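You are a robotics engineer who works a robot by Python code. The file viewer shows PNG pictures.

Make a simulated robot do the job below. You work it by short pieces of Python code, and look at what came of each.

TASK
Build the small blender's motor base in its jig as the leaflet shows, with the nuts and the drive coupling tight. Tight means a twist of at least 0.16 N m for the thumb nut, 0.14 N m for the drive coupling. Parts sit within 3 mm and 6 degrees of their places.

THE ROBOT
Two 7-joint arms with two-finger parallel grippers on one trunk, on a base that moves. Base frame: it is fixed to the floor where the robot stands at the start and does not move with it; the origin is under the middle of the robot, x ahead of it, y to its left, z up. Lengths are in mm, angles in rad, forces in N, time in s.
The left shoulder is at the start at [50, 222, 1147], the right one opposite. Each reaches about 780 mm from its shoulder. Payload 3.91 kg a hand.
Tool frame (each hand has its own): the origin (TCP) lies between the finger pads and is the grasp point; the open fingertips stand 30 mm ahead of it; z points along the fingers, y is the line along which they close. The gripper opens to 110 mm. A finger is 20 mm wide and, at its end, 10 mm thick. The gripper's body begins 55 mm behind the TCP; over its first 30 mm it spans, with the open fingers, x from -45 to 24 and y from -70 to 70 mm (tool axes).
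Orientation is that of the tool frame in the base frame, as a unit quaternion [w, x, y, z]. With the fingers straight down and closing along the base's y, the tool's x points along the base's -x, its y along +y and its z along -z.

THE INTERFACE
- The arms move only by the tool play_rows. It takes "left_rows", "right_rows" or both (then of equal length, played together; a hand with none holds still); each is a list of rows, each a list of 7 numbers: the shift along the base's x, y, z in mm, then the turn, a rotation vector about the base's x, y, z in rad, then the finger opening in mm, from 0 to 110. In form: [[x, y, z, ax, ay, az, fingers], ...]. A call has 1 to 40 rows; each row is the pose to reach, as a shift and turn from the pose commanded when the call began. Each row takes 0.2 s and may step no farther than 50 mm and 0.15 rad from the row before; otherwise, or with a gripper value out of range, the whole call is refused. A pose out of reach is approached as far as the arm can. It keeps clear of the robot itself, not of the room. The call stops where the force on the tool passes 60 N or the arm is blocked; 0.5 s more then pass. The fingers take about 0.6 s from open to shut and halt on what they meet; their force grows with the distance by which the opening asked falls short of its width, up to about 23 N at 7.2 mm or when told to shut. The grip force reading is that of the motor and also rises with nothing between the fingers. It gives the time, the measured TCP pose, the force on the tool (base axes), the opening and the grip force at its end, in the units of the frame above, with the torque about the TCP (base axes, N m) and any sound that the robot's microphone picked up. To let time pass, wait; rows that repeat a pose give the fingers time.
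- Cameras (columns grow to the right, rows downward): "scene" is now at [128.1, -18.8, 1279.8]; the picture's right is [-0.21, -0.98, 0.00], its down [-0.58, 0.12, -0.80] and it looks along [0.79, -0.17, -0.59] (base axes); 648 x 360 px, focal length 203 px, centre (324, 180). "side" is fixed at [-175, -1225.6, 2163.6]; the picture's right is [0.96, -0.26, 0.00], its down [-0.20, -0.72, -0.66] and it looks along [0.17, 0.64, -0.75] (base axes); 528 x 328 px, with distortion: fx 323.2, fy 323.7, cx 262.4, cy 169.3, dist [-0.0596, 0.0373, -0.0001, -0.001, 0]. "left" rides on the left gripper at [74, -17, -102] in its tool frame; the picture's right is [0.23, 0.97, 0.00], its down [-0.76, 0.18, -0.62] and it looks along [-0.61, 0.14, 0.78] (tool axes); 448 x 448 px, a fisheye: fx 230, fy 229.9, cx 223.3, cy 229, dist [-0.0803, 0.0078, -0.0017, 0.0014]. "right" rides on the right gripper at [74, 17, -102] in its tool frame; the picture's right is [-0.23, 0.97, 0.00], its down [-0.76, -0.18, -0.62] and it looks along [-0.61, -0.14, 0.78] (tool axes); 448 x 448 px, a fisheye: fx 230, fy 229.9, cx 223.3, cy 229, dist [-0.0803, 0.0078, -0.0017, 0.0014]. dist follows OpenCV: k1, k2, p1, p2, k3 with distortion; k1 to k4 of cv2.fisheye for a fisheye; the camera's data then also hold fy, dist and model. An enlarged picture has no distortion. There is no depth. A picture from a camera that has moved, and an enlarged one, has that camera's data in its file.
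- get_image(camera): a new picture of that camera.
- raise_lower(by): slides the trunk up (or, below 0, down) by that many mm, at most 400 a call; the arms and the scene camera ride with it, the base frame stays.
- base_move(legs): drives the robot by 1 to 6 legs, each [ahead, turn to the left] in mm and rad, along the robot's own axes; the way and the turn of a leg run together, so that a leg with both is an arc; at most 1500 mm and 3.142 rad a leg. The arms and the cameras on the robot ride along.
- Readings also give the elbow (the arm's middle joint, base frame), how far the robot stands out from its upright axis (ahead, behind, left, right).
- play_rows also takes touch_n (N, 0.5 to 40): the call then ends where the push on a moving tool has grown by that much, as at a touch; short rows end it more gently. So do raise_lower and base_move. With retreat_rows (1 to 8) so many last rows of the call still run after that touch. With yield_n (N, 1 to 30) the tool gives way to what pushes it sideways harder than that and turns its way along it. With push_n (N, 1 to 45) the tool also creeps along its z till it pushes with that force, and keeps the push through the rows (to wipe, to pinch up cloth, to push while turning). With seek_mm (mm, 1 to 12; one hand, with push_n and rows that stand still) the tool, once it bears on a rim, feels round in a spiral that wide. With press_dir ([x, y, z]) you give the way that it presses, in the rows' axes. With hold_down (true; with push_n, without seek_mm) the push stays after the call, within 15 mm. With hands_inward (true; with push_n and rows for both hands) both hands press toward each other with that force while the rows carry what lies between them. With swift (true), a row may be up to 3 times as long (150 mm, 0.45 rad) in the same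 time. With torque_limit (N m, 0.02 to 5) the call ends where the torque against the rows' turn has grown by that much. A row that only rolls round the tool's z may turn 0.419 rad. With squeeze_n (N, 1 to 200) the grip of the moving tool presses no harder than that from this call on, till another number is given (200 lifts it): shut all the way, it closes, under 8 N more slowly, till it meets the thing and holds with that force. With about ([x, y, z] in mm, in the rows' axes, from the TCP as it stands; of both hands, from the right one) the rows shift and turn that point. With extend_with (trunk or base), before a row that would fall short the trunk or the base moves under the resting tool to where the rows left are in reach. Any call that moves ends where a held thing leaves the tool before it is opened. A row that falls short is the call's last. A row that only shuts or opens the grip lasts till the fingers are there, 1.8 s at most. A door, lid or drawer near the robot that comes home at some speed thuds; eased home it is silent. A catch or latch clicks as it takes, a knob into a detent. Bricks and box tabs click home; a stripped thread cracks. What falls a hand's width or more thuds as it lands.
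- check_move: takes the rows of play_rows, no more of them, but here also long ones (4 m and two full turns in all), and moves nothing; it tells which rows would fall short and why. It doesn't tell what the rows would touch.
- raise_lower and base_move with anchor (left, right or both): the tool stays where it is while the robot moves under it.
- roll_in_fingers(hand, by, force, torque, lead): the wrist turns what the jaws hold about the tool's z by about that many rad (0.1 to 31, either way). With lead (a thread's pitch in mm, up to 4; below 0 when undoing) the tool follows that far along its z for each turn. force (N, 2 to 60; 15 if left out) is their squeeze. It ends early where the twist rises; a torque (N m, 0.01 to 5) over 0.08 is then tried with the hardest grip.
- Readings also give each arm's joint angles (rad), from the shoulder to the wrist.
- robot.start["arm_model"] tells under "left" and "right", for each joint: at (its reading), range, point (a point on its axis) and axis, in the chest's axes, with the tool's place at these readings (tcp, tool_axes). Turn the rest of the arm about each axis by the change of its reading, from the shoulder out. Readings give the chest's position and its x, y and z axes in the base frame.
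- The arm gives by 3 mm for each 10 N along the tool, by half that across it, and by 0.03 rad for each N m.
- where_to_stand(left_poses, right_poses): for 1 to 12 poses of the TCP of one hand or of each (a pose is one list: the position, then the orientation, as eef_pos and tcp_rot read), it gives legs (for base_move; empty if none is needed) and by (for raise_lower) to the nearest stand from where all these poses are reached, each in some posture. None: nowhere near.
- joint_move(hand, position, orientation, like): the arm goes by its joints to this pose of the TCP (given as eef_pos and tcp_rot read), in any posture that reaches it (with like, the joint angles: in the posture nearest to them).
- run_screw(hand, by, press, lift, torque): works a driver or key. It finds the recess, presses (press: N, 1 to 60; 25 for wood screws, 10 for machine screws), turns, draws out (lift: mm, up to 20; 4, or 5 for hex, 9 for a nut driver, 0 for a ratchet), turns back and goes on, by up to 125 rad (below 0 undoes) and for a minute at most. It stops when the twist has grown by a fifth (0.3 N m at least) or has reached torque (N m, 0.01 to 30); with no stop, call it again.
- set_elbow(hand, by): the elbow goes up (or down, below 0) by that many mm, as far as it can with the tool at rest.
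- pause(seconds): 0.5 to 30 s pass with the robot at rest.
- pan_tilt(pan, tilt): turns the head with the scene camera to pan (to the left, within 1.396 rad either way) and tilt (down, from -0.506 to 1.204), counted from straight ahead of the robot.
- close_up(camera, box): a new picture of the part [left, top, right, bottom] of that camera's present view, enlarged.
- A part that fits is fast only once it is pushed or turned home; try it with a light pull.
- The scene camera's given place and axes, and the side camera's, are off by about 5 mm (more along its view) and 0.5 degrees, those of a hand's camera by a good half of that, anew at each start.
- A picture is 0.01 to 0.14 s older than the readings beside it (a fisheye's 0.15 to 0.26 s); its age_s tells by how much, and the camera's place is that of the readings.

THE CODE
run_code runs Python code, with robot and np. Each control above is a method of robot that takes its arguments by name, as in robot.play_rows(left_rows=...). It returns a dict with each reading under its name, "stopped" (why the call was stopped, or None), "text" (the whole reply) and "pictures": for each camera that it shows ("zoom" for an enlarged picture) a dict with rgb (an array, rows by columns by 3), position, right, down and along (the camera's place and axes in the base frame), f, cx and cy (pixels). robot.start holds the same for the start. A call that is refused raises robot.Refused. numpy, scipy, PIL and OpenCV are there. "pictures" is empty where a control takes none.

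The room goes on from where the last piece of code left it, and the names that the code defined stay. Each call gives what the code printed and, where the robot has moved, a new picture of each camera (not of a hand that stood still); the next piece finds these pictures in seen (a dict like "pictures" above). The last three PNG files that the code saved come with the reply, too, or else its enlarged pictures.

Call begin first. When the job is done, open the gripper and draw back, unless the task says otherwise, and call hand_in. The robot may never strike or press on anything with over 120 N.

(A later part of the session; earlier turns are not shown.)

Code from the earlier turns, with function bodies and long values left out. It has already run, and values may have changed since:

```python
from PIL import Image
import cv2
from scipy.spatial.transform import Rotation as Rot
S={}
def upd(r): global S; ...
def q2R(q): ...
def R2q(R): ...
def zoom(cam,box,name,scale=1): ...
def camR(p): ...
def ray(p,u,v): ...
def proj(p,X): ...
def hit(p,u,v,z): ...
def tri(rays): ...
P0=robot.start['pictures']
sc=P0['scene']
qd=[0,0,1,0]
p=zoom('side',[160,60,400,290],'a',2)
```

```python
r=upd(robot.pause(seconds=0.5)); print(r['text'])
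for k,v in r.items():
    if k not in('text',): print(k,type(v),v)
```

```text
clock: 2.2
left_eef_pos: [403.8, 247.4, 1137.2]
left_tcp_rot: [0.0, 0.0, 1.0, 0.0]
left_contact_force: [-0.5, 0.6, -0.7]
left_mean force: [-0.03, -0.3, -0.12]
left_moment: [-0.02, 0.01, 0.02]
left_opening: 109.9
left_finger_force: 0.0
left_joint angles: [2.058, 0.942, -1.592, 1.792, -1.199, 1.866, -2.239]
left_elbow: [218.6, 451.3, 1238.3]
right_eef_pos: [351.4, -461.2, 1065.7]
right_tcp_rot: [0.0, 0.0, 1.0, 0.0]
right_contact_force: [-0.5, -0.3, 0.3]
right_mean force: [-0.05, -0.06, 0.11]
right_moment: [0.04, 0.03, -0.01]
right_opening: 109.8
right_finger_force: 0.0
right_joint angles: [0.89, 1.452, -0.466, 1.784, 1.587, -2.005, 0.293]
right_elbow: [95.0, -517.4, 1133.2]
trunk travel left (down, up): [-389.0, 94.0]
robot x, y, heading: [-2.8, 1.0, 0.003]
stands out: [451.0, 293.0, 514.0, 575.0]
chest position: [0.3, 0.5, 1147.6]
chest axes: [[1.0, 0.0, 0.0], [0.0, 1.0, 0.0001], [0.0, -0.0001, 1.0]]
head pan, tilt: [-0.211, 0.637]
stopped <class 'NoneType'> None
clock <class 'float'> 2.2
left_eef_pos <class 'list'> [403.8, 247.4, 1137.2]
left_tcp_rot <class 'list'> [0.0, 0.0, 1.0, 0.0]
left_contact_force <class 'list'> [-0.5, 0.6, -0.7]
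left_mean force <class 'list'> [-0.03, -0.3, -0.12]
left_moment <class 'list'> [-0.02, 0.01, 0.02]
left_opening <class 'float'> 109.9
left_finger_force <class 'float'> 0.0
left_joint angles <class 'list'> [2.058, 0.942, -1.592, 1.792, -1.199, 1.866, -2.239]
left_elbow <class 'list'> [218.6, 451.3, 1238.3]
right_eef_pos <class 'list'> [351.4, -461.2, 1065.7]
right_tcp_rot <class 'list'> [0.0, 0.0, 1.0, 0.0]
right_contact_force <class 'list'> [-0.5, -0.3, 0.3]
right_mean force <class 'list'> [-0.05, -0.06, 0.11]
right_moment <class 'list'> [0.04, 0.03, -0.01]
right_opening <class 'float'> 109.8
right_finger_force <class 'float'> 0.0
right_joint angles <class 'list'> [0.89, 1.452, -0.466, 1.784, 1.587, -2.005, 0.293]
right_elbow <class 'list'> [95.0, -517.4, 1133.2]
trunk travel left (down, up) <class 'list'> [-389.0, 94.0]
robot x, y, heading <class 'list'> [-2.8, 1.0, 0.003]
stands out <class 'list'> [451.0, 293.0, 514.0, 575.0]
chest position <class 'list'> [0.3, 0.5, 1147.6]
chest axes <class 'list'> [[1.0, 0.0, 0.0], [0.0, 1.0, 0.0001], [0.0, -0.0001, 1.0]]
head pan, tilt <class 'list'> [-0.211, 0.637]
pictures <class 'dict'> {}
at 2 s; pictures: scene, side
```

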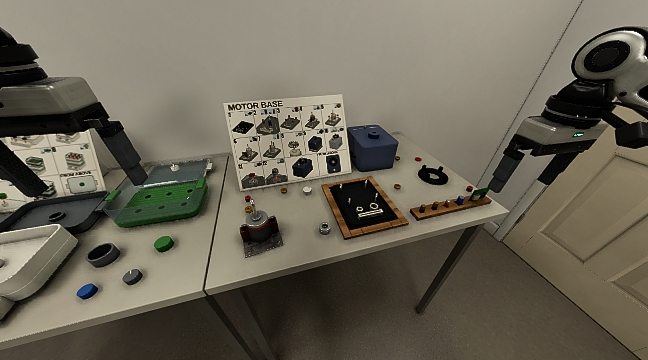

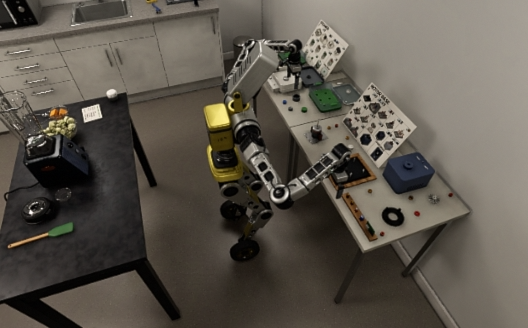

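```python
GR={'left':110,'right':110}
def pos(h='right'): return np.array(S[h+'_eef_pos'],float)
def rot(h='right'): return q2R(S[h+'_tcp_rot'])
RD=q2R([0,0,1,0])
def Ry(yaw,tilt=0,roll=0):
    # fingers down, turned by yaw about base z; tilt>0 leans the fingers ahead (camera side goes down)
    return Rot.from_rotvec([0,0,yaw])*Rot.from_rotvec([0,-tilt,0])*Rot.from_rotvec([roll,0,0])*RD
def mkrows(h,P=None,R=None,g=None,step=40,astep=0.12,n=None):
    dp=np.zeros(3) if P is None else np.array(P,float)-pos(h)
    dr=np.zeros(3) if R is None else (R*rot(h).inv()).as_rotvec()
    if g is None: g=GR[h]
    if n is None: n=int(max(1,np.ceil(np.linalg.norm(dp)/step),np.ceil(np.linalg.norm(dr)/astep)))
    return [[*map(float,dp*i/n),*map(float,dr*i/n),float(g)] for i in range(1,n+1)]
def brief(r,h='right'):
    s=f"{h[0]} pos {r[h+'_eef_pos']} rv {np.round((q2R(r[h+'_tcp_rot'])*RD.inv()).as_rotvec(),3).tolist()} F {r[h+'_contact_force']} M {r[h+'_moment']} op {r[h+'_opening']} gf {r[h+'_finger_force']}"
    if h+'_mean force' in r: s+=f" meanF {r[h+'_mean force']}"
    known=('clock','left_','right_','trunk travel','robot x','stands out','chest ','head pan','left joints allow','right joints allow')
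    ex=[l for l in r['text'].split('\n') if l and not l.startswith(known)]
    if r['stopped']: s+=' STOP: '+str(r['stopped'])
    print(s,*ex)
def play(h,rows,quiet=False,**kw):
    r=upd(robot.play_rows(**{h+'_rows':rows},**kw)); GR[h]=rows[-1][6]
    if not quiet or r['stopped']: brief(r,h)
    return r
def goto(P=None,R=None,g=None,h='right',step=40,astep=0.12,n=None,quiet=False,**kw):
    return play(h,mkrows(h,P,R,g,step,astep,n),quiet,**kw)
def rel(d,h='right',**kw): return goto(pos(h)+np.array(d,float),h=h,**kw)
goto([300,320,1150],h='left')
goto([351,-400,1110])
r=upd(robot.base_move(legs=[[0,-0.435],[232,0],[0,0.55]])); print(r['text'])
```

```text
l pos [300.1, 321.6, 1151.3] rv [-0.002, -0.002, 0.0] F [-0.1, 0.3, -0.7] M [0.03, 0.02, -0.02] op 109.9 gf 0.0
r pos [350.3, -399.3, 1109.6] rv [0.0, 0.0, 0.0] F [-0.2, 0.2, -0.8] M [0.0, -0.01, -0.01] op 109.8 gf 0.1
clock: 9.6
left_eef_pos: [469.3, 256.6, 1150.9]
left_tcp_rot: [0.0, -0.059, 0.998, -0.001]
left_contact_force: [-0.4, -0.8, -0.5]
left_moment: [0.0, 0.0, -0.05]
left_opening: 109.9
left_finger_force: 0.0
left_joint angles: [2.302, 1.33, -1.665, 2.098, -1.082, 2.0, -2.272]
left_elbow: [268.8, 421.1, 1212.4]
right_eef_pos: [606.1, -453.4, 1110.2]
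right_tcp_rot: [0.0, -0.058, 0.998, -0.001]
right_contact_force: [-0.3, -0.1, -0.5]
right_moment: [0.03, 0.03, 0.02]
right_opening: 109.8
right_finger_force: 0.1
right_joint angles: [1.782, 1.4, -1.3, 1.876, 1.763, -2.012, 0.525]
right_elbow: [388.3, -591.0, 1177.1]
trunk travel left (down, up): [-396.0, 87.0]
robot x, y, heading: [210.3, -96.1, 0.12]
stands out: [398.0, 293.0, 570.0, 573.0]
chest position: [210.8, -98.4, 1154.2]
chest axes: [[0.993, 0.1179, 0.0], [-0.1179, 0.993, -0.0001], [0.0, 0.0002, 1.0]]
head pan, tilt: [-0.211, 0.637]
at 10 s; pictures: scene, right, left, side
```

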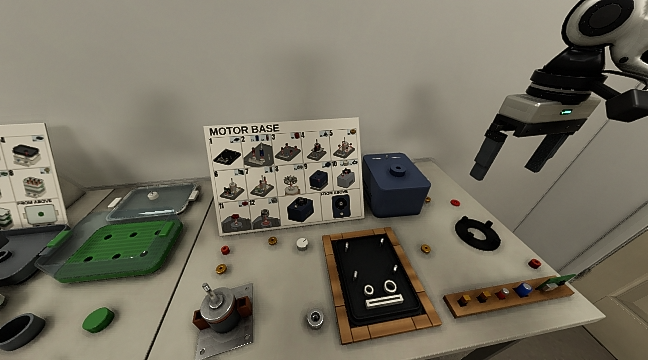

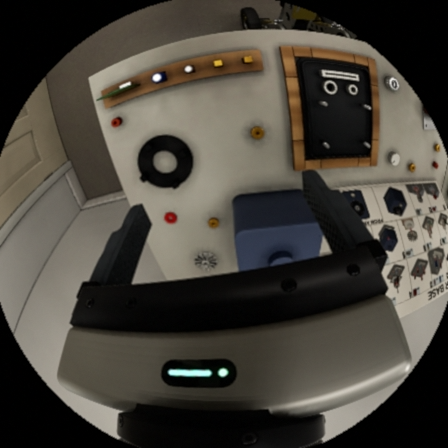

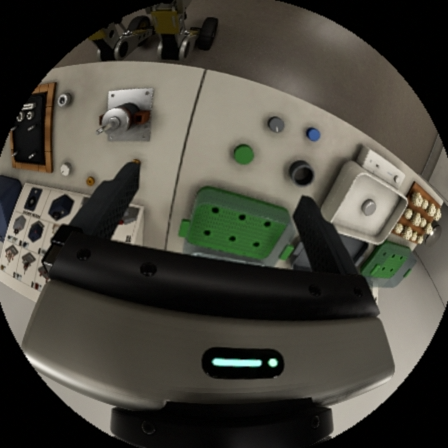

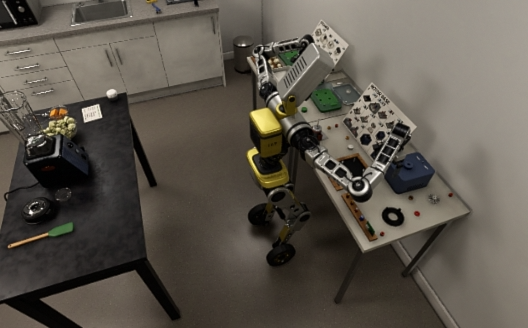

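```python
def chk(h,P,R):
    rows=mkrows(h,P,R,n=8); r=robot.check_move(**{h+'_rows':rows}); print(r['text'])
chk('right',[860,-400,1170],Ry(0.3,0.5))
chk('right',[930,-400,1170],Ry(0.3,0.7))
```

```text
every row is in reach
every row is in reach
at 10 s; pictures: scene, side
```

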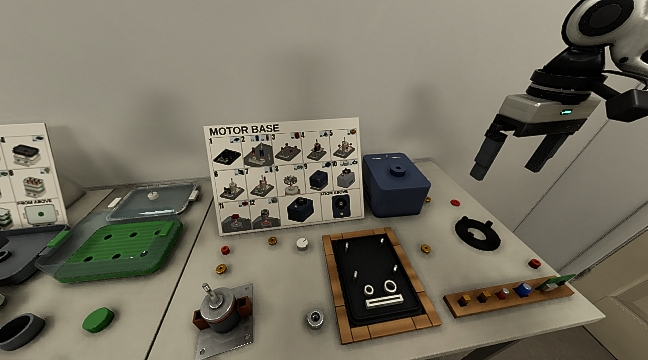

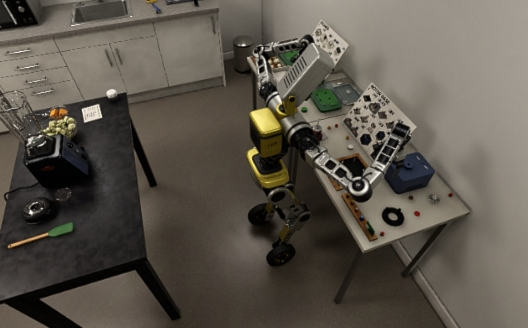

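```python
goto([700,-450,1190],Ry(0.2,0.1))
goto([880,-450,1190],Ry(0.3,0.35))
p=zoom('right',[100,60,400,290],'a',2)
```

```text
r pos [700.5, -448.8, 1189.5] rv [0.014, -0.094, 0.2] F [-0.3, 0.7, 0.4] M [-0.02, 0.0, 0.01] op 109.8 gf 0.0
r pos [872.5, -451.3, 1188.7] rv [0.054, -0.343, 0.297] F [0.3, -0.2, 0.2] M [-0.01, 0.01, 0.01] op 109.8 gf 0.0 right hand out of reach, approached as far as the arm can: row 5 (row 5: the arm is stretched; short by 8.0 mm and 0.017 rad)
at 13 s; pictures: scene, right, side, a.png
```

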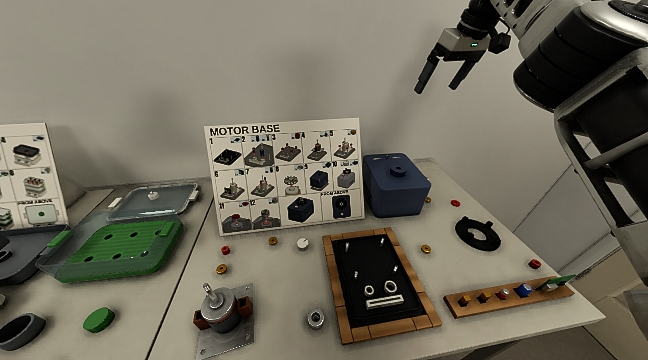

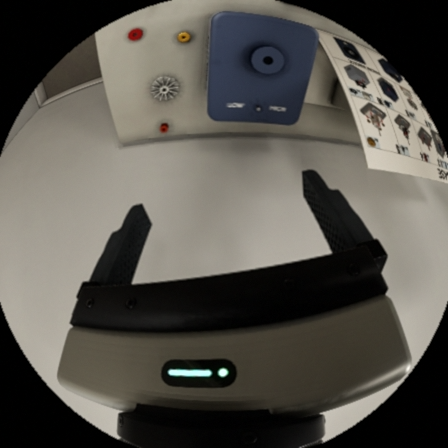

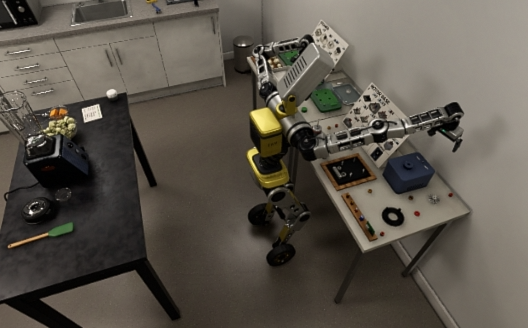

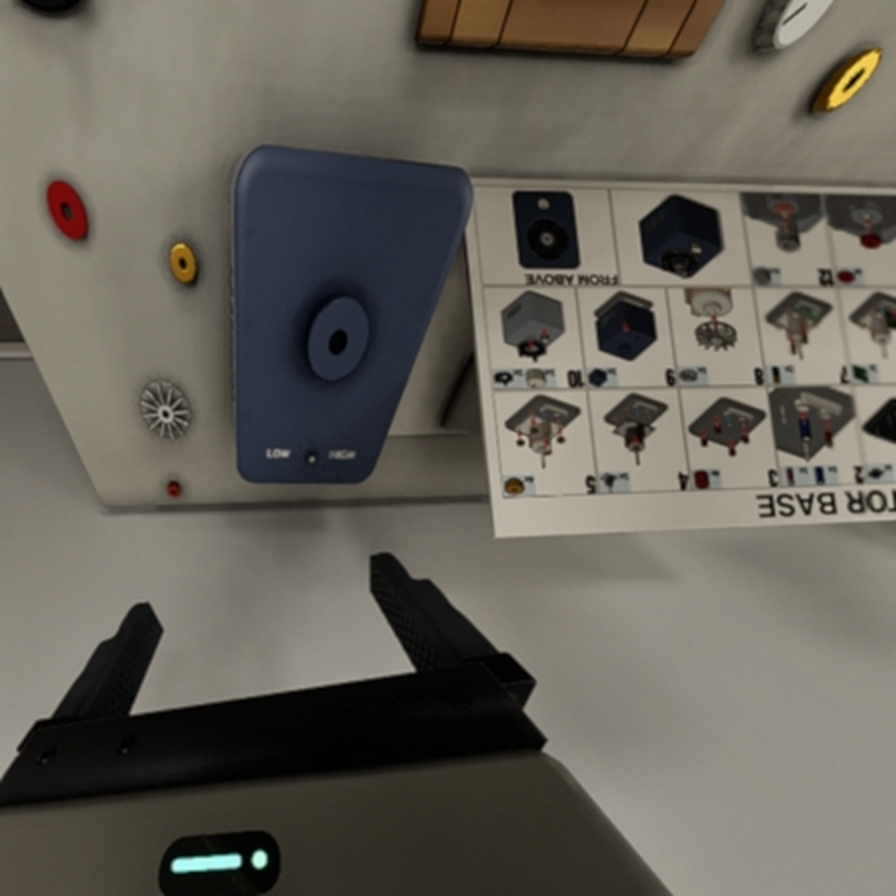

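```python
r=goto([780,-440,1110],Ry(0.3,0.1)); print(r['text'])
```

```text
r pos [778.4, -438.9, 1111.5] rv [0.004, -0.098, 0.303] F [0.8, 0.7, 0.2] M [-0.03, 0.07, 0.01] op 109.8 gf 0.0
clock: 14.0
left_eef_pos: [469.2, 256.6, 1151.1]
left_tcp_rot: [0.0, -0.059, 0.998, -0.001]
left_contact_force: [0.0, 0.2, -0.5]
left_moment: [0.03, 0.0, 0.0]
left_opening: 109.9
left_finger_force: 0.1
left_joint angles: [2.306, 1.326, -1.663, 2.093, -1.079, 2.005, -2.272]
left_elbow: [267.7, 416.8, 1211.6]
right_eef_pos: [778.4, -438.9, 1111.5]
right_tcp_rot: [0.049, -0.151, 0.987, 0.002]
right_contact_force: [0.8, 0.7, 0.2]
right_moment: [-0.03, 0.07, 0.01]
right_opening: 109.8
right_finger_force: 0.0
right_joint angles: [1.913, 0.932, -1.614, 1.147, 1.648, -1.766, 0.037]
right_elbow: [493.5, -517.8, 1212.7]
right joints allow a turn about the tool's z of: [2.967, -2.967]
trunk travel left (down, up): [-396.0, 87.0]
robot x, y, heading: [210.3, -96.1, 0.12]
stands out: [565.0, 293.0, 570.0, 509.0]
chest position: [210.0, -98.4, 1152.0]
chest axes: [[0.993, 0.1183, 0.0], [-0.1183, 0.993, 0.0], [0.0, 0.0, 1.0]]
head pan, tilt: [-0.211, 0.637]
at 14 s; pictures: scene, right, side
```

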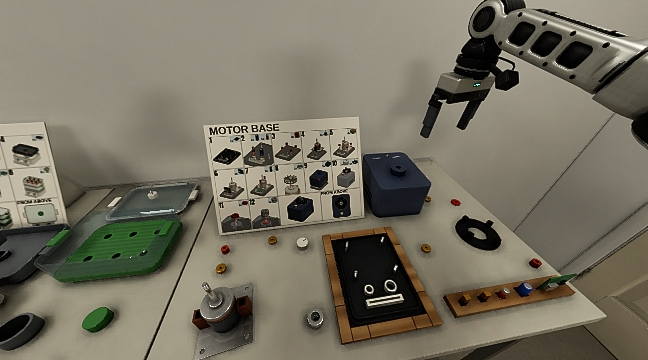

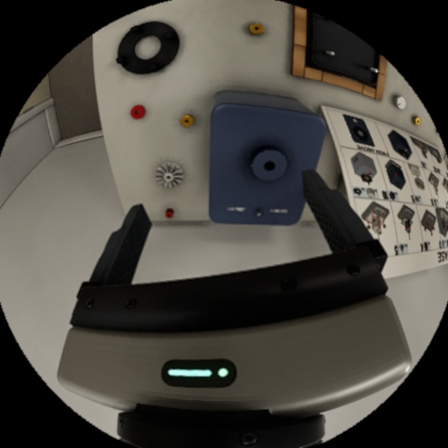

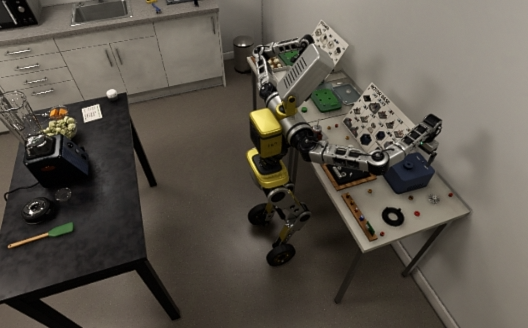

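```python
goto([780,-450,1110],Ry(1.5))
goto([815,-440,1100],Ry(2.9))
```

```text
r pos [780.7, -449.8, 1109.0] rv [0.004, 0.002, 1.499] F [0.0, 0.1, 0.4] M [0.01, -0.01, -0.02] op 109.8 gf 0.0
r pos [814.6, -440.1, 1100.7] rv [-0.0, -0.003, 2.897] F [-1.0, -0.7, 0.1] M [-0.02, 0.0, 0.0] op 109.8 gf 0.1
at 19 s; pictures: scene, right, side
```

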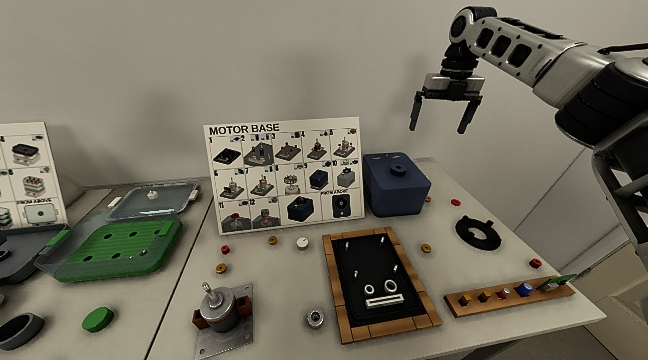

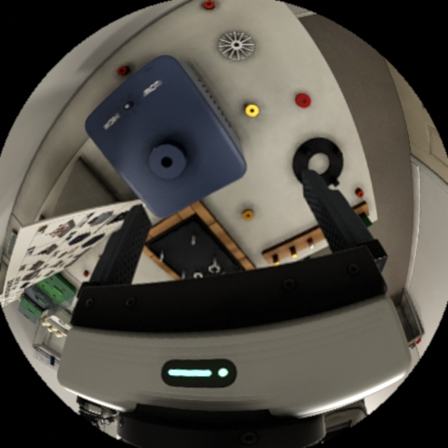

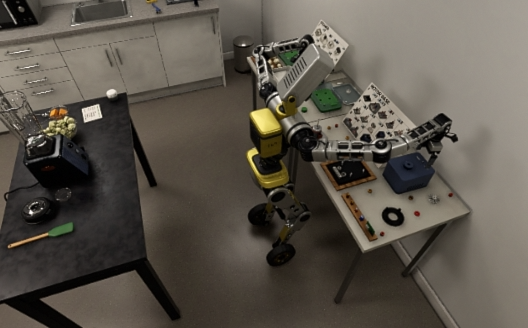

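```python
pv=seen['right']
for n,uv,z in [('spD',(123,70),848),('spC',(209,4),848),('fan',(236,44),845),('nutD',(252,110),843),('washer',(303,100),838),('nutC',(248,213),843)]: print(n,hit(pv,*uv,z))
p=zoom('right',[70,0,270,200],'a',2)
print({a:(b if a!='rgb' else b.shape) for a,b in p.items()})
pFar=p
```

```text
spD [ 988.96 -351.27  848.  ]
spC [1022.35 -523.03  848.  ]
fan [ 930.46 -520.91  845.  ]
nutD [ 815.83 -490.91  843.  ]
washer [ 800.9  -578.04  838.  ]
nutC [ 638.96 -402.96  843.  ]
{'position': array([ 882.3, -474.9, 1203.1]), 'right': array([-0.46, -0.89,  0.  ]), 'down': array([-0.69,  0.36,  0.63]), 'along': array([-0.56,  0.29, -0.78]), 'f': 175.6, 'cx': 376.4, 'cy': 376.4, 'age_s': 0.194, 'rgb': (448, 448, 3)}
at 19 s; pictures: a.png
```

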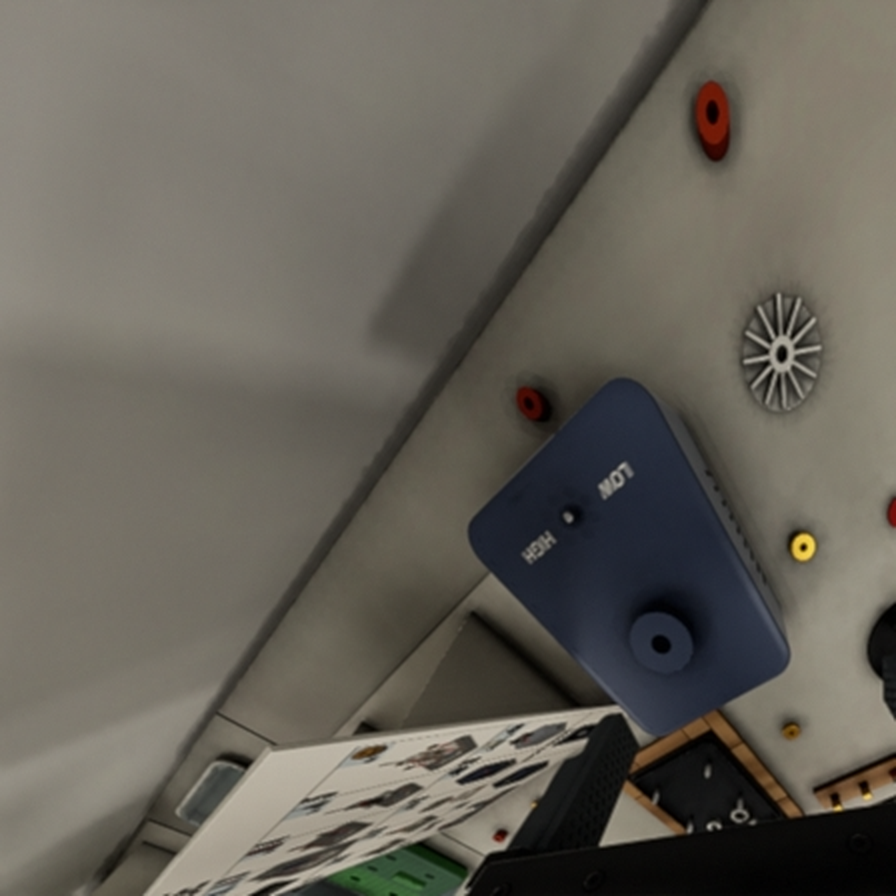

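```python
from scipy.optimize import least_squares
from scipy.ndimage import map_coordinates, gaussian_filter
CAL={'right':np.zeros(6),'left':np.zeros(6),'scene':np.zeros(6),'side':np.zeros(6)}
def cal(p,c=None):
    c=CAL[p['cam']] if c is None else c
    q=dict(p); R=camR(p); q['position']=np.array(p['position'])+R@c[:3]
    R2=R@Rot.from_rotvec(c[3:]).as_matrix(); q['right'],q['down'],q['along']=R2.T; q['raw']=p
    return q
LAST={}
def img(cam):
    r=robot.get_image(camera=cam); p=r['pictures'][cam]; p['cam']=cam; LAST[cam]=p; return cal(p)
def zat(cam,X,mm=40,fresh=True,minpx=70):
    p=img(cam) if fresh or cam not in LAST else cal(LAST[cam])
    uv=proj(p,X); d=np.linalg.norm(np.array(X)-p['position']); H,W=p['rgb'].shape[:2]
    hh=max(p['f']*mm/d,minpx/2*H/448); hw=hh*W/H
    box=[max(0,uv[0]-hw),max(0,uv[1]-hh),min(W,uv[0]+hw),min(H,uv[1]+hh)]
    z=robot.close_up(camera=cam,box=[int(round(b)) for b in box])['pictures']['zoom']; z['cam']=cam
    return cal(z)
def sample(p,X,gray=False):
    sh=X.shape[:-1]; uv=np.atleast_2d(proj(p,X.reshape(-1,3)))
    im=p['rgb'].astype(np.float32)
    o=np.stack([map_coordinates(im[...,k],[uv[:,1]-.5,uv[:,0]-.5],order=1,cval=0) for k in range(3)],-1)
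    return o.reshape(*sh,3)
def top(p,c,half=30,px=600,grid=10,gamma=1.0,marks=(),circ=()):
    # picture warped on the level plane through c: up = +x, left = +y
    t=(np.arange(px)+.5-px/2)*2*half/px
    X=np.zeros((px,px,3));X[...,0]=c[0]-t[:,None];X[...,1]=c[1]-t[None,:];X[...,2]=c[2]
    im=np.ascontiguousarray((255*(sample(p,X)/255).clip(0,1)**gamma).astype(np.uint8)); s=px/2/half
    f=lambda x,y:(int(round((px/2-(y-c[1])*s-.5)*16)),int(round((px/2-(x-c[0])*s-.5)*16)))
    if grid:
        ov=im.copy()
        for x in np.arange(np.ceil((c[0]-half)/grid)*grid,c[0]+half,grid):
            v=f(x,c[1])[1]//16; cv2.line(ov,(0,v),(px,v),(0,255,255),1); cv2.putText(im,f'{x:.0f}',(2,v-2),0,.4,(255,255,0),1);cv2.putText(ov,f'{x:.0f}',(2,v-2),0,.4,(255,255,0),1)
        for y in np.arange(np.ceil((c[1]-half)/grid)*grid,c[1]+half,grid):
            u=f(c[0],y)[0]//16; cv2.line(ov,(u,0),(u,px),(0,255,255),1); cv2.putText(im,f'{y:.0f}',(u+2,px-4),0,.4,(255,255,0),1);cv2.putText(ov,f'{y:.0f}',(u+2,px-4),0,.4,(255,255,0),1)
        im=cv2.addWeighted(ov,.3,im,.7,0)
    for m in marks: cv2.circle(im,f(m[0],m[1]),32,(255,0,255),-1,cv2.LINE_AA,4)
    for m in circ: cv2.circle(im,f(m[0],m[1]),int(m[2]*s*16),(0,255,0),1,cv2.LINE_AA,4)
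    return im
def save(ims,name='a',scale=1):
    if not isinstance(ims,(list,tuple)): ims=[ims]
    ims=[i['rgb'] if isinstance(i,dict) else i for i in ims]
    H=max(i.shape[0] for i in ims)
    im=np.hstack([np.pad(i,((0,H-i.shape[0]),(0,3),(0,0))) for i in ims])
    if scale!=1: im=cv2.resize(im,None,fx=scale,fy=scale,interpolation=cv2.INTER_CUBIC)
    Image.fromarray(im).save(name+'.png')
goto([760,-440,1100],Ry(1.5),quiet=True)
goto([680,-350,1080],Ry(0.08),quiet=True)
goto([620,-240,990],Ry(0.08))
robot.pause(seconds=0.5)
z=zat('right',[575,-235,850],120)
save([z,top(z,[575,-235,852],120,700,20,0.7)])
```

```text
r pos [619.3, -242.1, 989.3] rv [0.002, -0.002, 0.082] F [-0.1, -0.1, -0.1] M [-0.02, -0.04, 0.04] op 109.8 gf 0.0
at 27 s; pictures: scene, right, side, a.png
```

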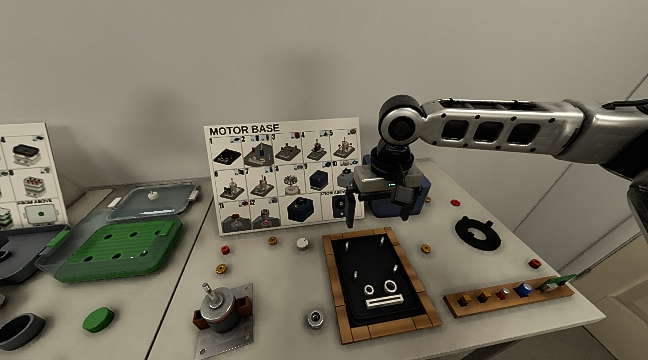

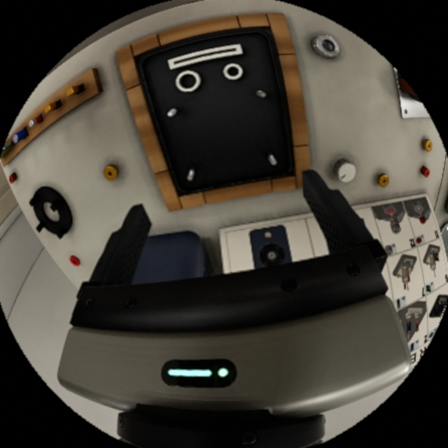

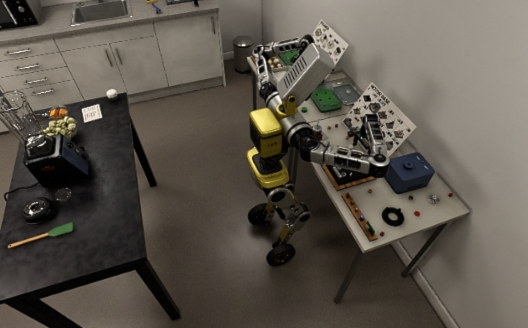

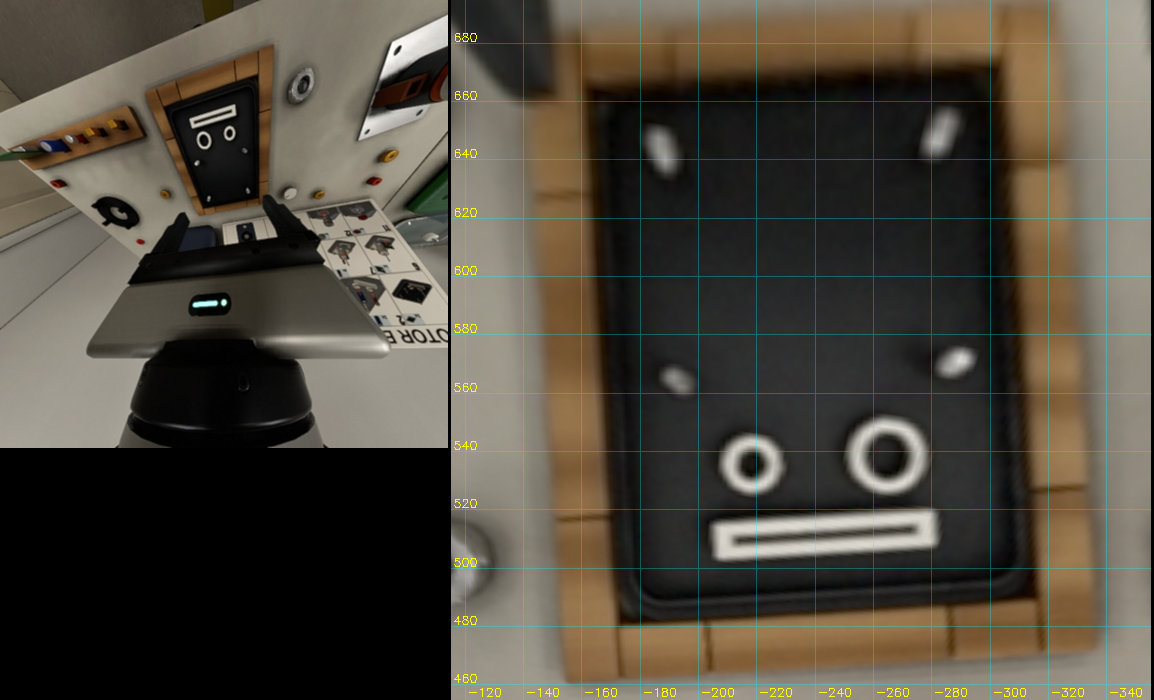

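```python
def still(t=0.5): return upd(robot.pause(seconds=t))
sF=np.array([536,-218,855.]); sC=np.array([539,-264,855.])
V=[]
mid=(sF+sC)/2
for yaw,tilt,roll,off in [(0.08,0,0,(40,0,95)),(0.08,0,0,(-10,40,120)),(0.08,-0.4,0,(-10,0,110)),(0.08,0.3,0,(60,0,100)),(0.08,0,0.35,(30,0,110)),(0.9,0,0,(0,0,100)),(1.7,0,0,(0,30,100)),(2.6,0,0,(-20,20,100)),(1.2,-0.3,0,(0,0,110)),(-0.7,0,0,(20,-20,100)),(-1.5,0,0,(0,-30,100))]:
    r=goto(mid+off,Ry(yaw,tilt,roll),quiet=True); 
    if 'out of reach' in r['text']: print('oor',yaw,tilt)
    still()
    V.append([zat('right',sF,17),zat('right',sC,20,fresh=False)])
goto(mid+(40,0,110),Ry(0.08))
save([np.vstack([top(v[0],sF,18,150,0),top(v[1],sC,18,150,0)]) for v in V])
```

```text
r pos [577.5, -241.9, 964.4] rv [0.0, -0.002, 0.076] F [-0.2, 0.7, -0.7] M [0.01, -0.02, 0.01] op 109.8 gf 0.1
at 55 s; pictures: scene, right, side, a.png
```

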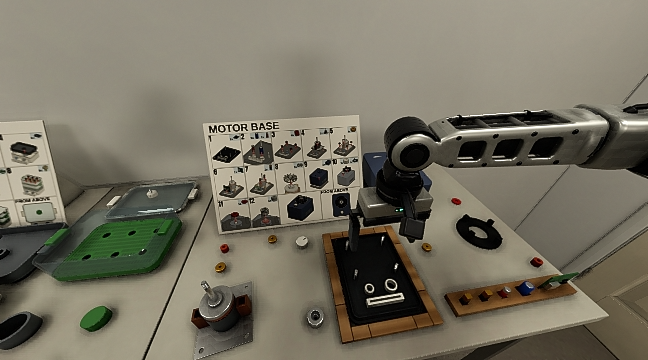

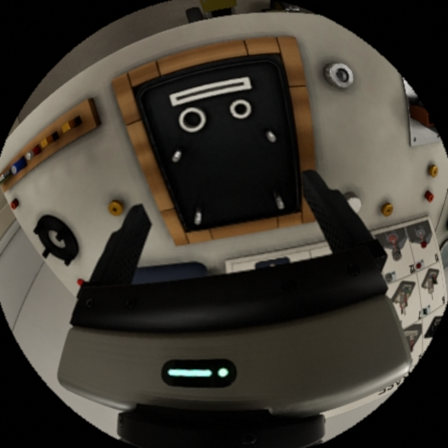

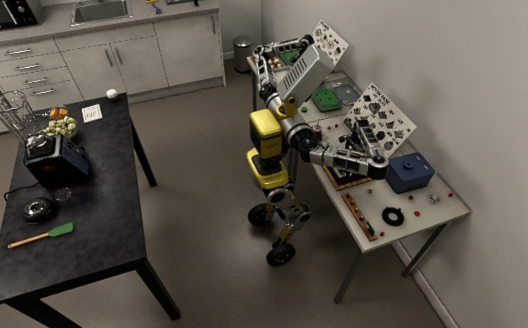

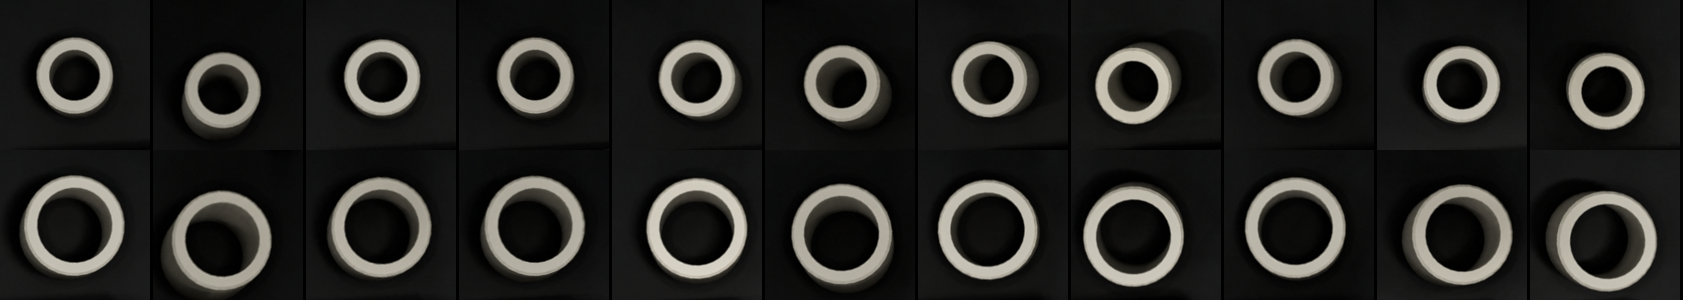

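```python
def circfit(p,c,r,w=2.5,sign=-1,chan=None,it=3,arc=None,fixr=False,n=120):
    # edge points of a level circle; sign -1: gets darker outward, +1 brighter, 0 either
    c=np.array(c,float); a=np.linspace(0,2*np.pi,n,endpoint=False)
    if arc is not None: a=np.linspace(arc[0],arc[1],n)
    for k in range(it):
        t=np.arange(-w,w,0.05); rr=r+t
        X=np.zeros((n,len(t),3));X[...,0]=c[0]+np.cos(a)[:,None]*rr;X[...,1]=c[1]+np.sin(a)[:,None]*rr;X[...,2]=c[2]
        v=sample(p,X); v=v.mean(-1) if chan is None else v@np.array(chan,float)
        g=gaussian_filter(v,(0.8,2.5),order=(0,1),mode='nearest'); g=np.abs(g) if sign==0 else g*sign
        j=g[:,3:-3].argmax(1)+3; st=g[np.arange(n),j]; E=X[np.arange(n),j,:2]; wt=np.sqrt(np.clip(st/np.percentile(st,70),0,1))
        f=lambda x:wt*(np.hypot(*(E-x[:2]).T)-(r if fixr else x[2]))
        s=least_squares(f,[c[0],c[1],r],loss='soft_l1',f_scale=0.3); s=least_squares(f,s.x,loss='cauchy',f_scale=0.12)
        c[:2]=s.x[:2]
        if not fixr: r=s.x[2]
        w=max(w*0.5,0.7)
    return c,r,float(np.median(np.abs(f(s.x))))
obs=[]
for i,v in enumerate(V):
    for k,(p,c0,ro,ri) in enumerate([(v[0],sF,9,6),(v[1],sC,12,9)]):
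        t=top(p,c0,18,180,0).mean(-1); m=t>0.75*np.percentile(t,99); yy,xx=np.nonzero(m)
        c=c0+np.array([90-yy.mean()-.5,90-xx.mean()-.5,0])*0.2
        a,ra,ea=circfit(p,c,ro,1.5,-1); b,rb,eb=circfit(p,c,ri,1.5,1)
        if k==0 or i<2: print(i,k,a,round(ra,2),round(ea,2),b,round(rb,2),round(eb,2))
        obs.append((k,p['raw'],proj(p,(a+b)/2)))
def res(x):
    o=[]
    for k,p,uv in obs:
        q=cal(p,x[:6]); O,d=ray(q,*uv); X=x[6+3*k:9+3*k]; e=(X-O)-d*((X-O)@d); o+=list(e)
    return np.r_[o,x[:3]*0.02,x[3:6]*10]
s=least_squares(res,np.r_[np.zeros(6),sF,sC],x_scale=[1,1,1,.005,.005,.005]+[1]*6)
print(s.x[:3],s.x[3:6]*57.3,s.x[6:]); print(np.linalg.norm(s.fun[:-6].reshape(-1,3),axis=1))
print('sd',np.sqrt(np.diag(np.linalg.inv(s.jac.T@s.jac)))*np.std(s.fun)*1.3)
```

```text
0 0 [ 535.84 -217.93  855.  ] 9.14 0.0 [ 535.95 -217.9   855.  ] 6.07 0.0
0 1 [ 538.85 -263.82  855.  ] 12.02 0.0 [ 538.95 -263.94  855.  ] 8.98 0.0
1 0 [ 532.33 -216.74  855.  ] 9.08 0.0 [ 532.56 -216.82  855.  ] 6.05 0.0
1 1 [ 535.26 -262.46  855.  ] 11.92 0.0 [ 535.5  -262.67  855.  ] 8.9 0.0
2 0 [ 535.38 -218.28  855.  ] 9.11 0.0 [ 535.47 -218.26  855.  ] 6.06 0.0
3 0 [ 535.86 -218.32  855.  ] 9.14 0.0 [ 535.99 -218.26  855.  ] 6.05 0.0
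4 0 [ 535.19 -220.42  855.  ] 9.14 0.0 [ 535.3  -220.27  855.  ] 6.08 0.0
5 0 [ 533.94 -218.53  855.  ] 9.13 0.0 [ 534.11 -218.32  855.  ] 6.09 0.0
6 0 [ 534.95 -217.13  855.  ] 9.07 0.0 [ 534.96 -216.92  855.  ] 6.04 0.0
7 0 [ 533.39 -215.04  855.  ] 9.15 0.0 [ 533.27 -214.87  855.  ] 6.09 0.0
8 0 [ 535.42 -217.25  855.  ] 9.14 0.0 [ 535.49 -217.1   855.  ] 6.09 0.0
9 0 [ 533.78 -220.35  855.  ] 9.16 0.0 [ 533.84 -220.41  855.  ] 6.08 0.0
10 0 [ 532.08 -218.38  855.  ] 9.15 0.0 [ 532.02 -218.44  855.  ] 6.07 0.0
[-0.73 -2.78 -4.27] [0.07 0.5  0.16] [ 533.29 -215.8   841.93  536.55 -265.01  841.76]
[0.6  0.52 0.66 0.49 0.82 0.88 0.35 0.41 0.31 0.25 0.32 0.31 1.06 0.87 0.45 0.41 0.32 0.29 0.99 1.16 0.75 0.45]
sd [1.72 2.61 0.56 0.01 0.01 0.01 0.18 0.23 1.21 0.19 0.23 1.24]
at 55 s; pictures: none, as the robot has not moved
```

```python
def sock(p,c0,ro,ri):
    t=top(p,c0,18,180,0).mean(-1); m=t>0.75*np.percentile(t,99); yy,xx=np.nonzero(m)
    c=c0+np.array([90-yy.mean()-.5,90-xx.mean()-.5,0])*0.2
    a,ra,ea=circfit(p,c,ro,1.5,-1); b,rb,eb=circfit(p,c,ri,1.5,1)
    return (a+b)/2,ra,rb
for off in [(40,0,95),(42,0,95),(40,0,95),(40,3,95),(40,0,95),(80,0,95),(120,0,95),(0,0,95),(-40,0,95),(70,60,95),(70,-60,95),(70,0,60),(70,0,150),(70,0,200)]:
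    r=goto(mid+off,Ry(0.08),quiet=True); still()
    p=zat('right',sF,17); c,ra,rb=sock(p,sF,9,6); obs.append((0,p['raw'],proj(p,c)))
    p2=zat('right',sC,20,fresh=False); c2,_,_=sock(p2,sC,12,9); obs.append((1,p2['raw'],proj(p2,c2)))
    print(off,pos(),c,round(ra,2),round(np.linalg.norm(c-c2),2),np.round((rot()*Ry(0.08).inv()).as_rotvec()*1000,1))
```

```text
(40, 0, 95) [ 578.2 -242.7  950.2] [ 534.98 -218.41  855.  ] 9.18 46.27 [-1.9 -2.1  4. ]
(42, 0, 95) [ 578.5 -239.9  950.4] [ 533.86 -218.85  855.  ] 9.1 45.83 [-1.9 -2.1  4. ]
(40, 0, 95) [ 577.7 -241.   950.3] [ 535.72 -218.57  855.  ] 9.15 46.15 [ 8.   0.3 -6. ]
(40, 3, 95) [ 578.6 -237.8  949.2] [ 535.18 -218.3   855.  ] 9.11 45.97 [ 0.  0. -4.]
(40, 0, 95) [ 575.3 -241.4  950.2] [ 535.96 -217.45  855.  ] 9.15 46.14 [0. 0. 6.]
(80, 0, 95) [ 618.6 -240.4  949.7] [ 536.56 -218.51  855.  ] 9.11 45.85 [ 0.  0. -4.]
(120, 0, 95) [ 658.7 -239.9  950.9] [ 535.11 -219.42  855.  ] 9.46 44.24 [0. 0. 4.]
(0, 0, 95) [ 536.8 -241.5  949.1] [ 533.83 -219.04  855.  ] 9.1 45.95 [-0.2  6.  -6. ]
(-40, 0, 95) [ 497.3 -241.3  950.2] [ 530.91 -217.93  855.  ] 9.09 45.96 [ 0.2 -4.   4. ]
(70, 60, 95) [ 608.1 -180.   949.9] [ 535.59 -215.76  855.  ] 9.07 45.74 [-4.1  1.8  4. ]
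(70, -60, 95) [ 607.5 -302.3  950.8] [ 536.95 -220.74  855.  ] 9.18 46.24 [ 0.1 -2.  -6. ]
(70, 0, 60) [ 608.1 -239.9  914.1] [ 535.73 -218.66  855.  ] 9.05 45.65 [ 2.1 -1.9  2. ]
(70, 0, 150) [ 606.1 -241.2 1005.3] [ 536.98 -219.03  855.  ] 9.22 46.29 [ 2.1 -1.9  2. ]
(70, 0, 200) [ 606.9 -244.3 1055.6] [ 536.32 -218.52  855.  ] 9.3 46.67 [-6.2  5.8  4. ]
at 73 s; pictures: scene, right, side, 177_zoom.png, 181_zoom.png, 182_zoom.png
```

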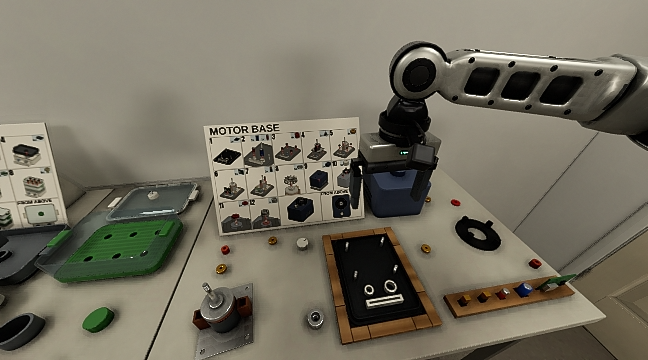

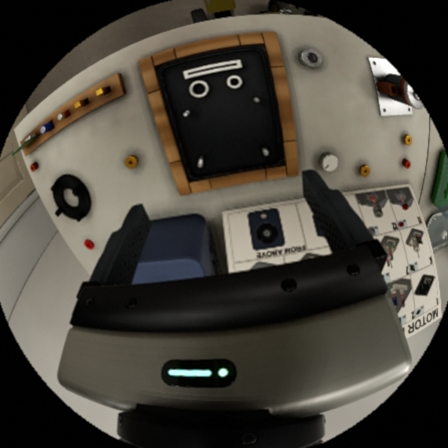

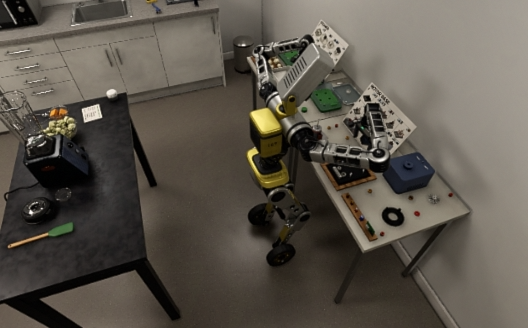

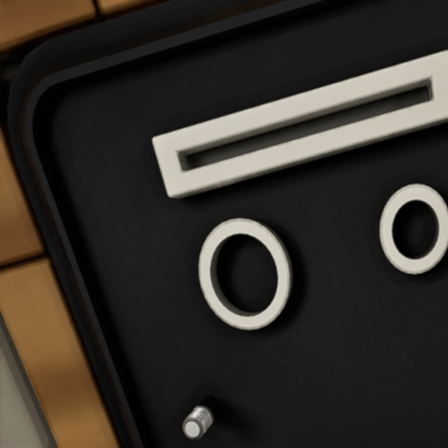

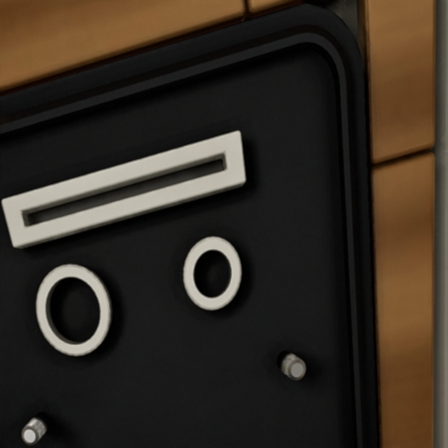

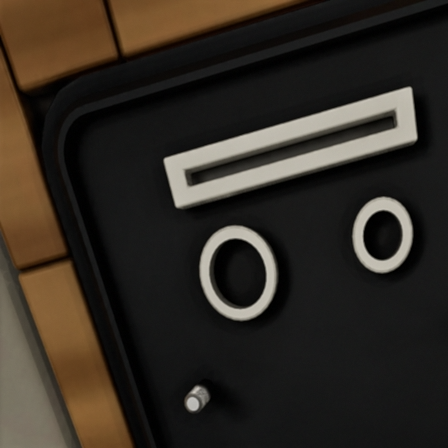

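```python
obs=[o for i,o in enumerate(obs) if i not in (34,35)]
def res(x):
    o=[]
    for k,p,uv in obs:
        q=cal(p,x[:6]); O,d=ray(q,*uv); X=x[6+3*k:9+3*k]; e=(X-O)-d*((X-O)@d); o+=list(e)
    return np.r_[o,x[:3]*0.25,x[3:6]*130]
s=least_squares(res,np.r_[np.zeros(6),sF,sC],x_scale=[1,1,1,.005,.005,.005]+[1]*6)
print(s.x[:3],s.x[3:6]*57.3,s.x[6:]); print(np.linalg.norm(s.fun[:-6].reshape(-1,3),axis=1))
CAL['right']=s.x[:6].copy()
CMD={}
def sync(h='right'): CMD[h]=(pos(h),rot(h))
sync();sync('left')
def mkrows(h,P=None,R=None,g=None,step=40,astep=0.12,n=None):
    dp=np.zeros(3) if P is None else np.array(P,float)-CMD[h][0]
    dr=np.zeros(3) if R is None else (R*CMD[h][1].inv()).as_rotvec()
    if g is None: g=GR[h]
    if n is None: n=int(max(1,np.ceil(np.linalg.norm(dp)/step),np.ceil(np.linalg.norm(dr)/astep)))
    return [[*map(float,dp*i/n),*map(float,dr*i/n),float(g)] for i in range(1,n+1)]
def play(h,rows,quiet=False,**kw):
    r=upd(robot.play_rows(**{h+'_rows':rows},**kw)); GR[h]=rows[-1][6]
    P=CMD[h][0]+rows[-1][:3]; R=Rot.from_rotvec(rows[-1][3:6])*CMD[h][1]
    odd=r['stopped'] or 'out of reach' in r['text']
    if odd or any(k in kw for k in('push_n','yield_n','about')) or np.linalg.norm(P-pos(h))>4:
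        CMD[h]=(pos(h),R if (R*rot(h).inv()).magnitude()<0.02 else rot(h))
    else: CMD[h]=(P,R)
    if not quiet or odd: brief(r,h)
    return r
def rel(d,h='right',**kw): return goto(CMD[h][0]+np.array(d,float),h=h,**kw)
def t2b(v,h='right'): return pos(h)+rot(h).apply(v)
goto([520,-40,1000],Ry(0.08),g=30); still()
ims=[]
def toolcam(p,h='right'):
    # the picture's camera in the tool frame (fixed mount)
    q=dict(p); R=TC[h][1]@Rot.from_rotvec(CAL[h][3:]).as_matrix(); q['position']=TC[h][0]+TC[h][1]@CAL[h][:3]; q['right'],q['down'],q['along']=R.T; return q
pr=img('right')['raw']; print(rot().inv().apply(pr['position']-pos()), rot().inv().as_matrix()@camR(pr))
z=zat('right',t2b([0,0,25]),32)
im=z['rgb'].copy(); im=cv2.resize((255*(im/255)**.6).astype(np.uint8),None,fx=2,fy=2,interpolation=cv2.INTER_CUBIC)
for sx in(-10,10):
    for sy in(-15,15):
        u=proj(z,t2b([sx,sy,30]))*2; cv2.circle(im,(int(u[0]),int(u[1])),3,(255,0,0),-1)
save(im)
```

```text
[ 0.68 -2.53 -2.35] [ 0.03  0.17 -0.04] [ 533.3  -216.35  846.02  536.49 -264.39  845.92]
[0.89 0.93 0.84 0.94 0.71 0.84 1.1  1.1  0.57 0.64 0.39 0.47 0.89 0.65 0.65 0.61 0.47 0.39 1.3  1.44 0.41 0.25 0.26 0.28 1.42 1.47 0.52 0.56 0.07 0.08 1.33
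 1.22 0.48 0.49 0.59 0.56 1.04 0.95 0.81 0.85 0.51 0.32 0.75 0.78 0.71 0.58 0.34 0.3 ]
r pos [519.0, -37.3, 998.8] rv [0.0, -0.002, 0.072] F [0.1, -0.2, 0.6] M [-0.02, -0.05, 0.0] op 29.9 gf 0.1
[  72.43   18.17 -102.62] [[-0.23 -0.76 -0.61]
 [ 0.97 -0.18 -0.14]
 [ 0.   -0.62  0.78]]
at 75 s; pictures: scene, right, side, a.png
```

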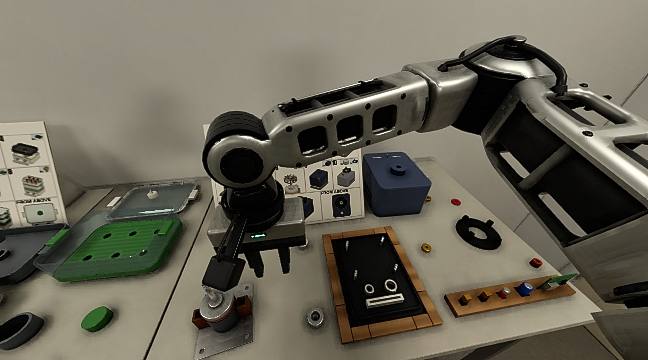

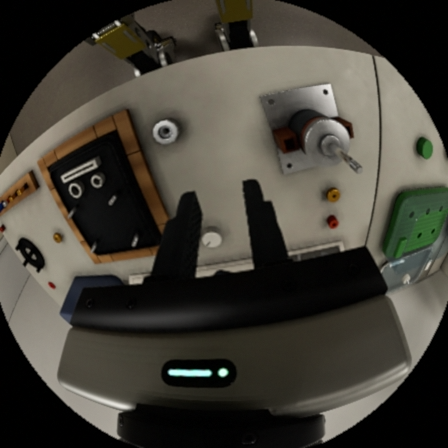

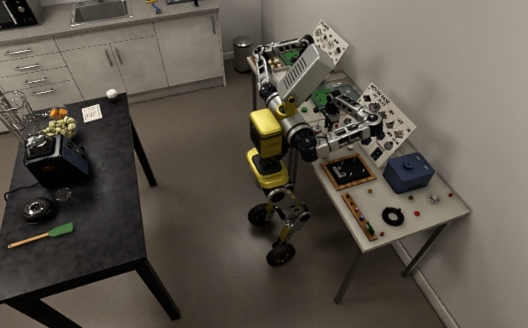

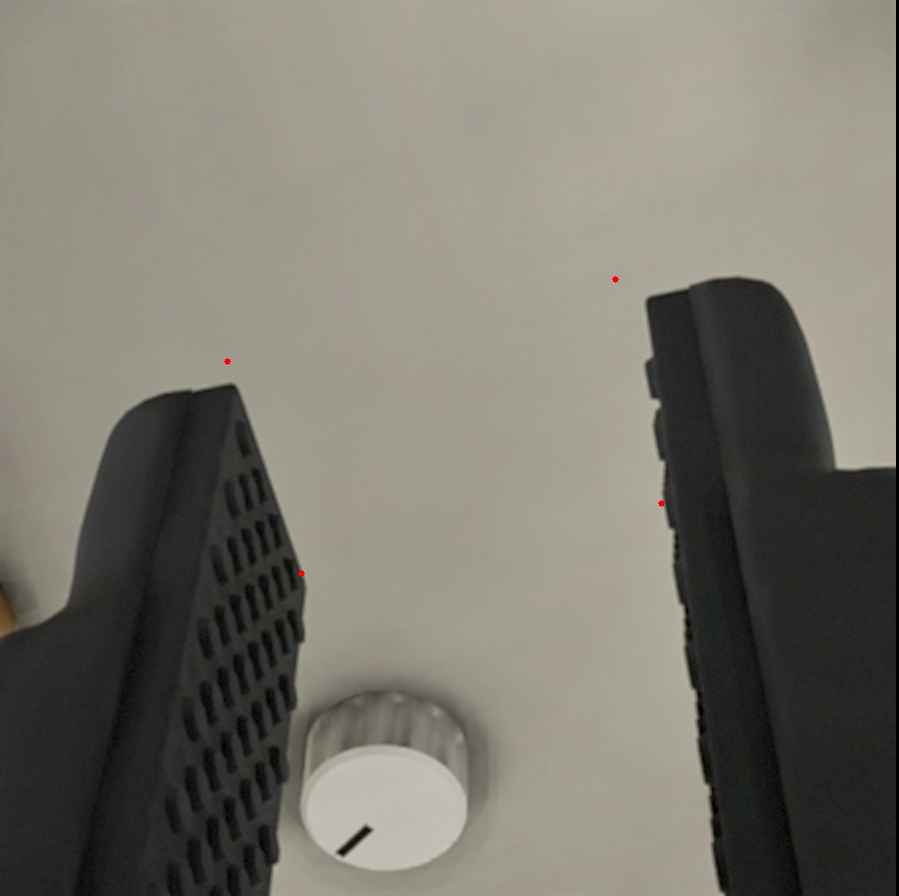

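```python
def nomR(h):
    s=1 if h=='right' else -1
    al=np.array([-74,-17*s,102-6.7]);   # placeholder, replaced by the mean of readings
    return al
Ms=[]
for p in [robot.start['pictures']['right']]: Ms.append(RD.inv().as_matrix()@camR(p))
print(np.round(Ms[0],4).tolist(), np.round(RD.inv().as_matrix()@camR(robot.start['pictures']['left']),4).tolist())
def nom(h):
    s=1 if h=='right' else -1
    al=np.array([-0.6074,-0.1411*s,0.7818]); al/=np.linalg.norm(al)
    ri=np.cross([0,0,1.],al)*-1; ri/=np.linalg.norm(ri); dn=np.cross(al,ri)
    return np.array([74,17*s,-102.]),np.array([ri,dn,al]).T
TC={h:nom(h) for h in('right','left')}; print(TC)
def toolcam(p,c=None):
    h=p['cam']; c=CAL[h] if c is None else c
    q=dict(p); R=TC[h][1]@Rot.from_rotvec(c[3:]).as_matrix(); q['position']=TC[h][0]+TC[h][1]@c[:3]; q['right'],q['down'],q['along']=R.T; return q
goto([500,-30,1030],Ry(0.08),quiet=True)
FO=[];tiles=[]
for g in(20,56,100):
    goto(g=g,n=4,quiet=True); still(); op=S['right_opening']; img('right'); row=[]
    for sy in(-1,1):
        z=zat('right',t2b([0,sy*op/2,30]),14,fresh=False); FO.append((op,sy,z))
        im=(255*(z['rgb']/255)**.6).astype(np.uint8); row.append(im)
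    tiles.append(np.vstack(row))
print([(f[0],f[1],f[2]['f']) for f in FO])
save(tiles)
```

```text
[[-0.2265, -0.7612, -0.6077], [0.974, -0.1769, -0.1414], [0.0002, -0.6239, 0.7815]] [[0.227, -0.7616, -0.607], [0.9739, 0.1781, 0.1409], [0.0008, -0.6231, 0.7821]]
{'right': (array([  74.,   17., -102.]), array([[-0.23, -0.76, -0.61],
       [ 0.97, -0.18, -0.14],
       [-0.  , -0.62,  0.78]])), 'left': (array([  74.,  -17., -102.]), array([[ 0.23, -0.76, -0.61],
       [ 0.97,  0.18,  0.14],
       [-0.  , -0.62,  0.78]]))}
[(19.8, -1, 1400.8), (19.8, 1, 1398.1), (56.1, -1, 1353.8), (56.1, 1, 1348.8), (100.4, -1, 1242.7), (100.4, 1, 1205.6)]
at 81 s; pictures: scene, right, side, a.png
```

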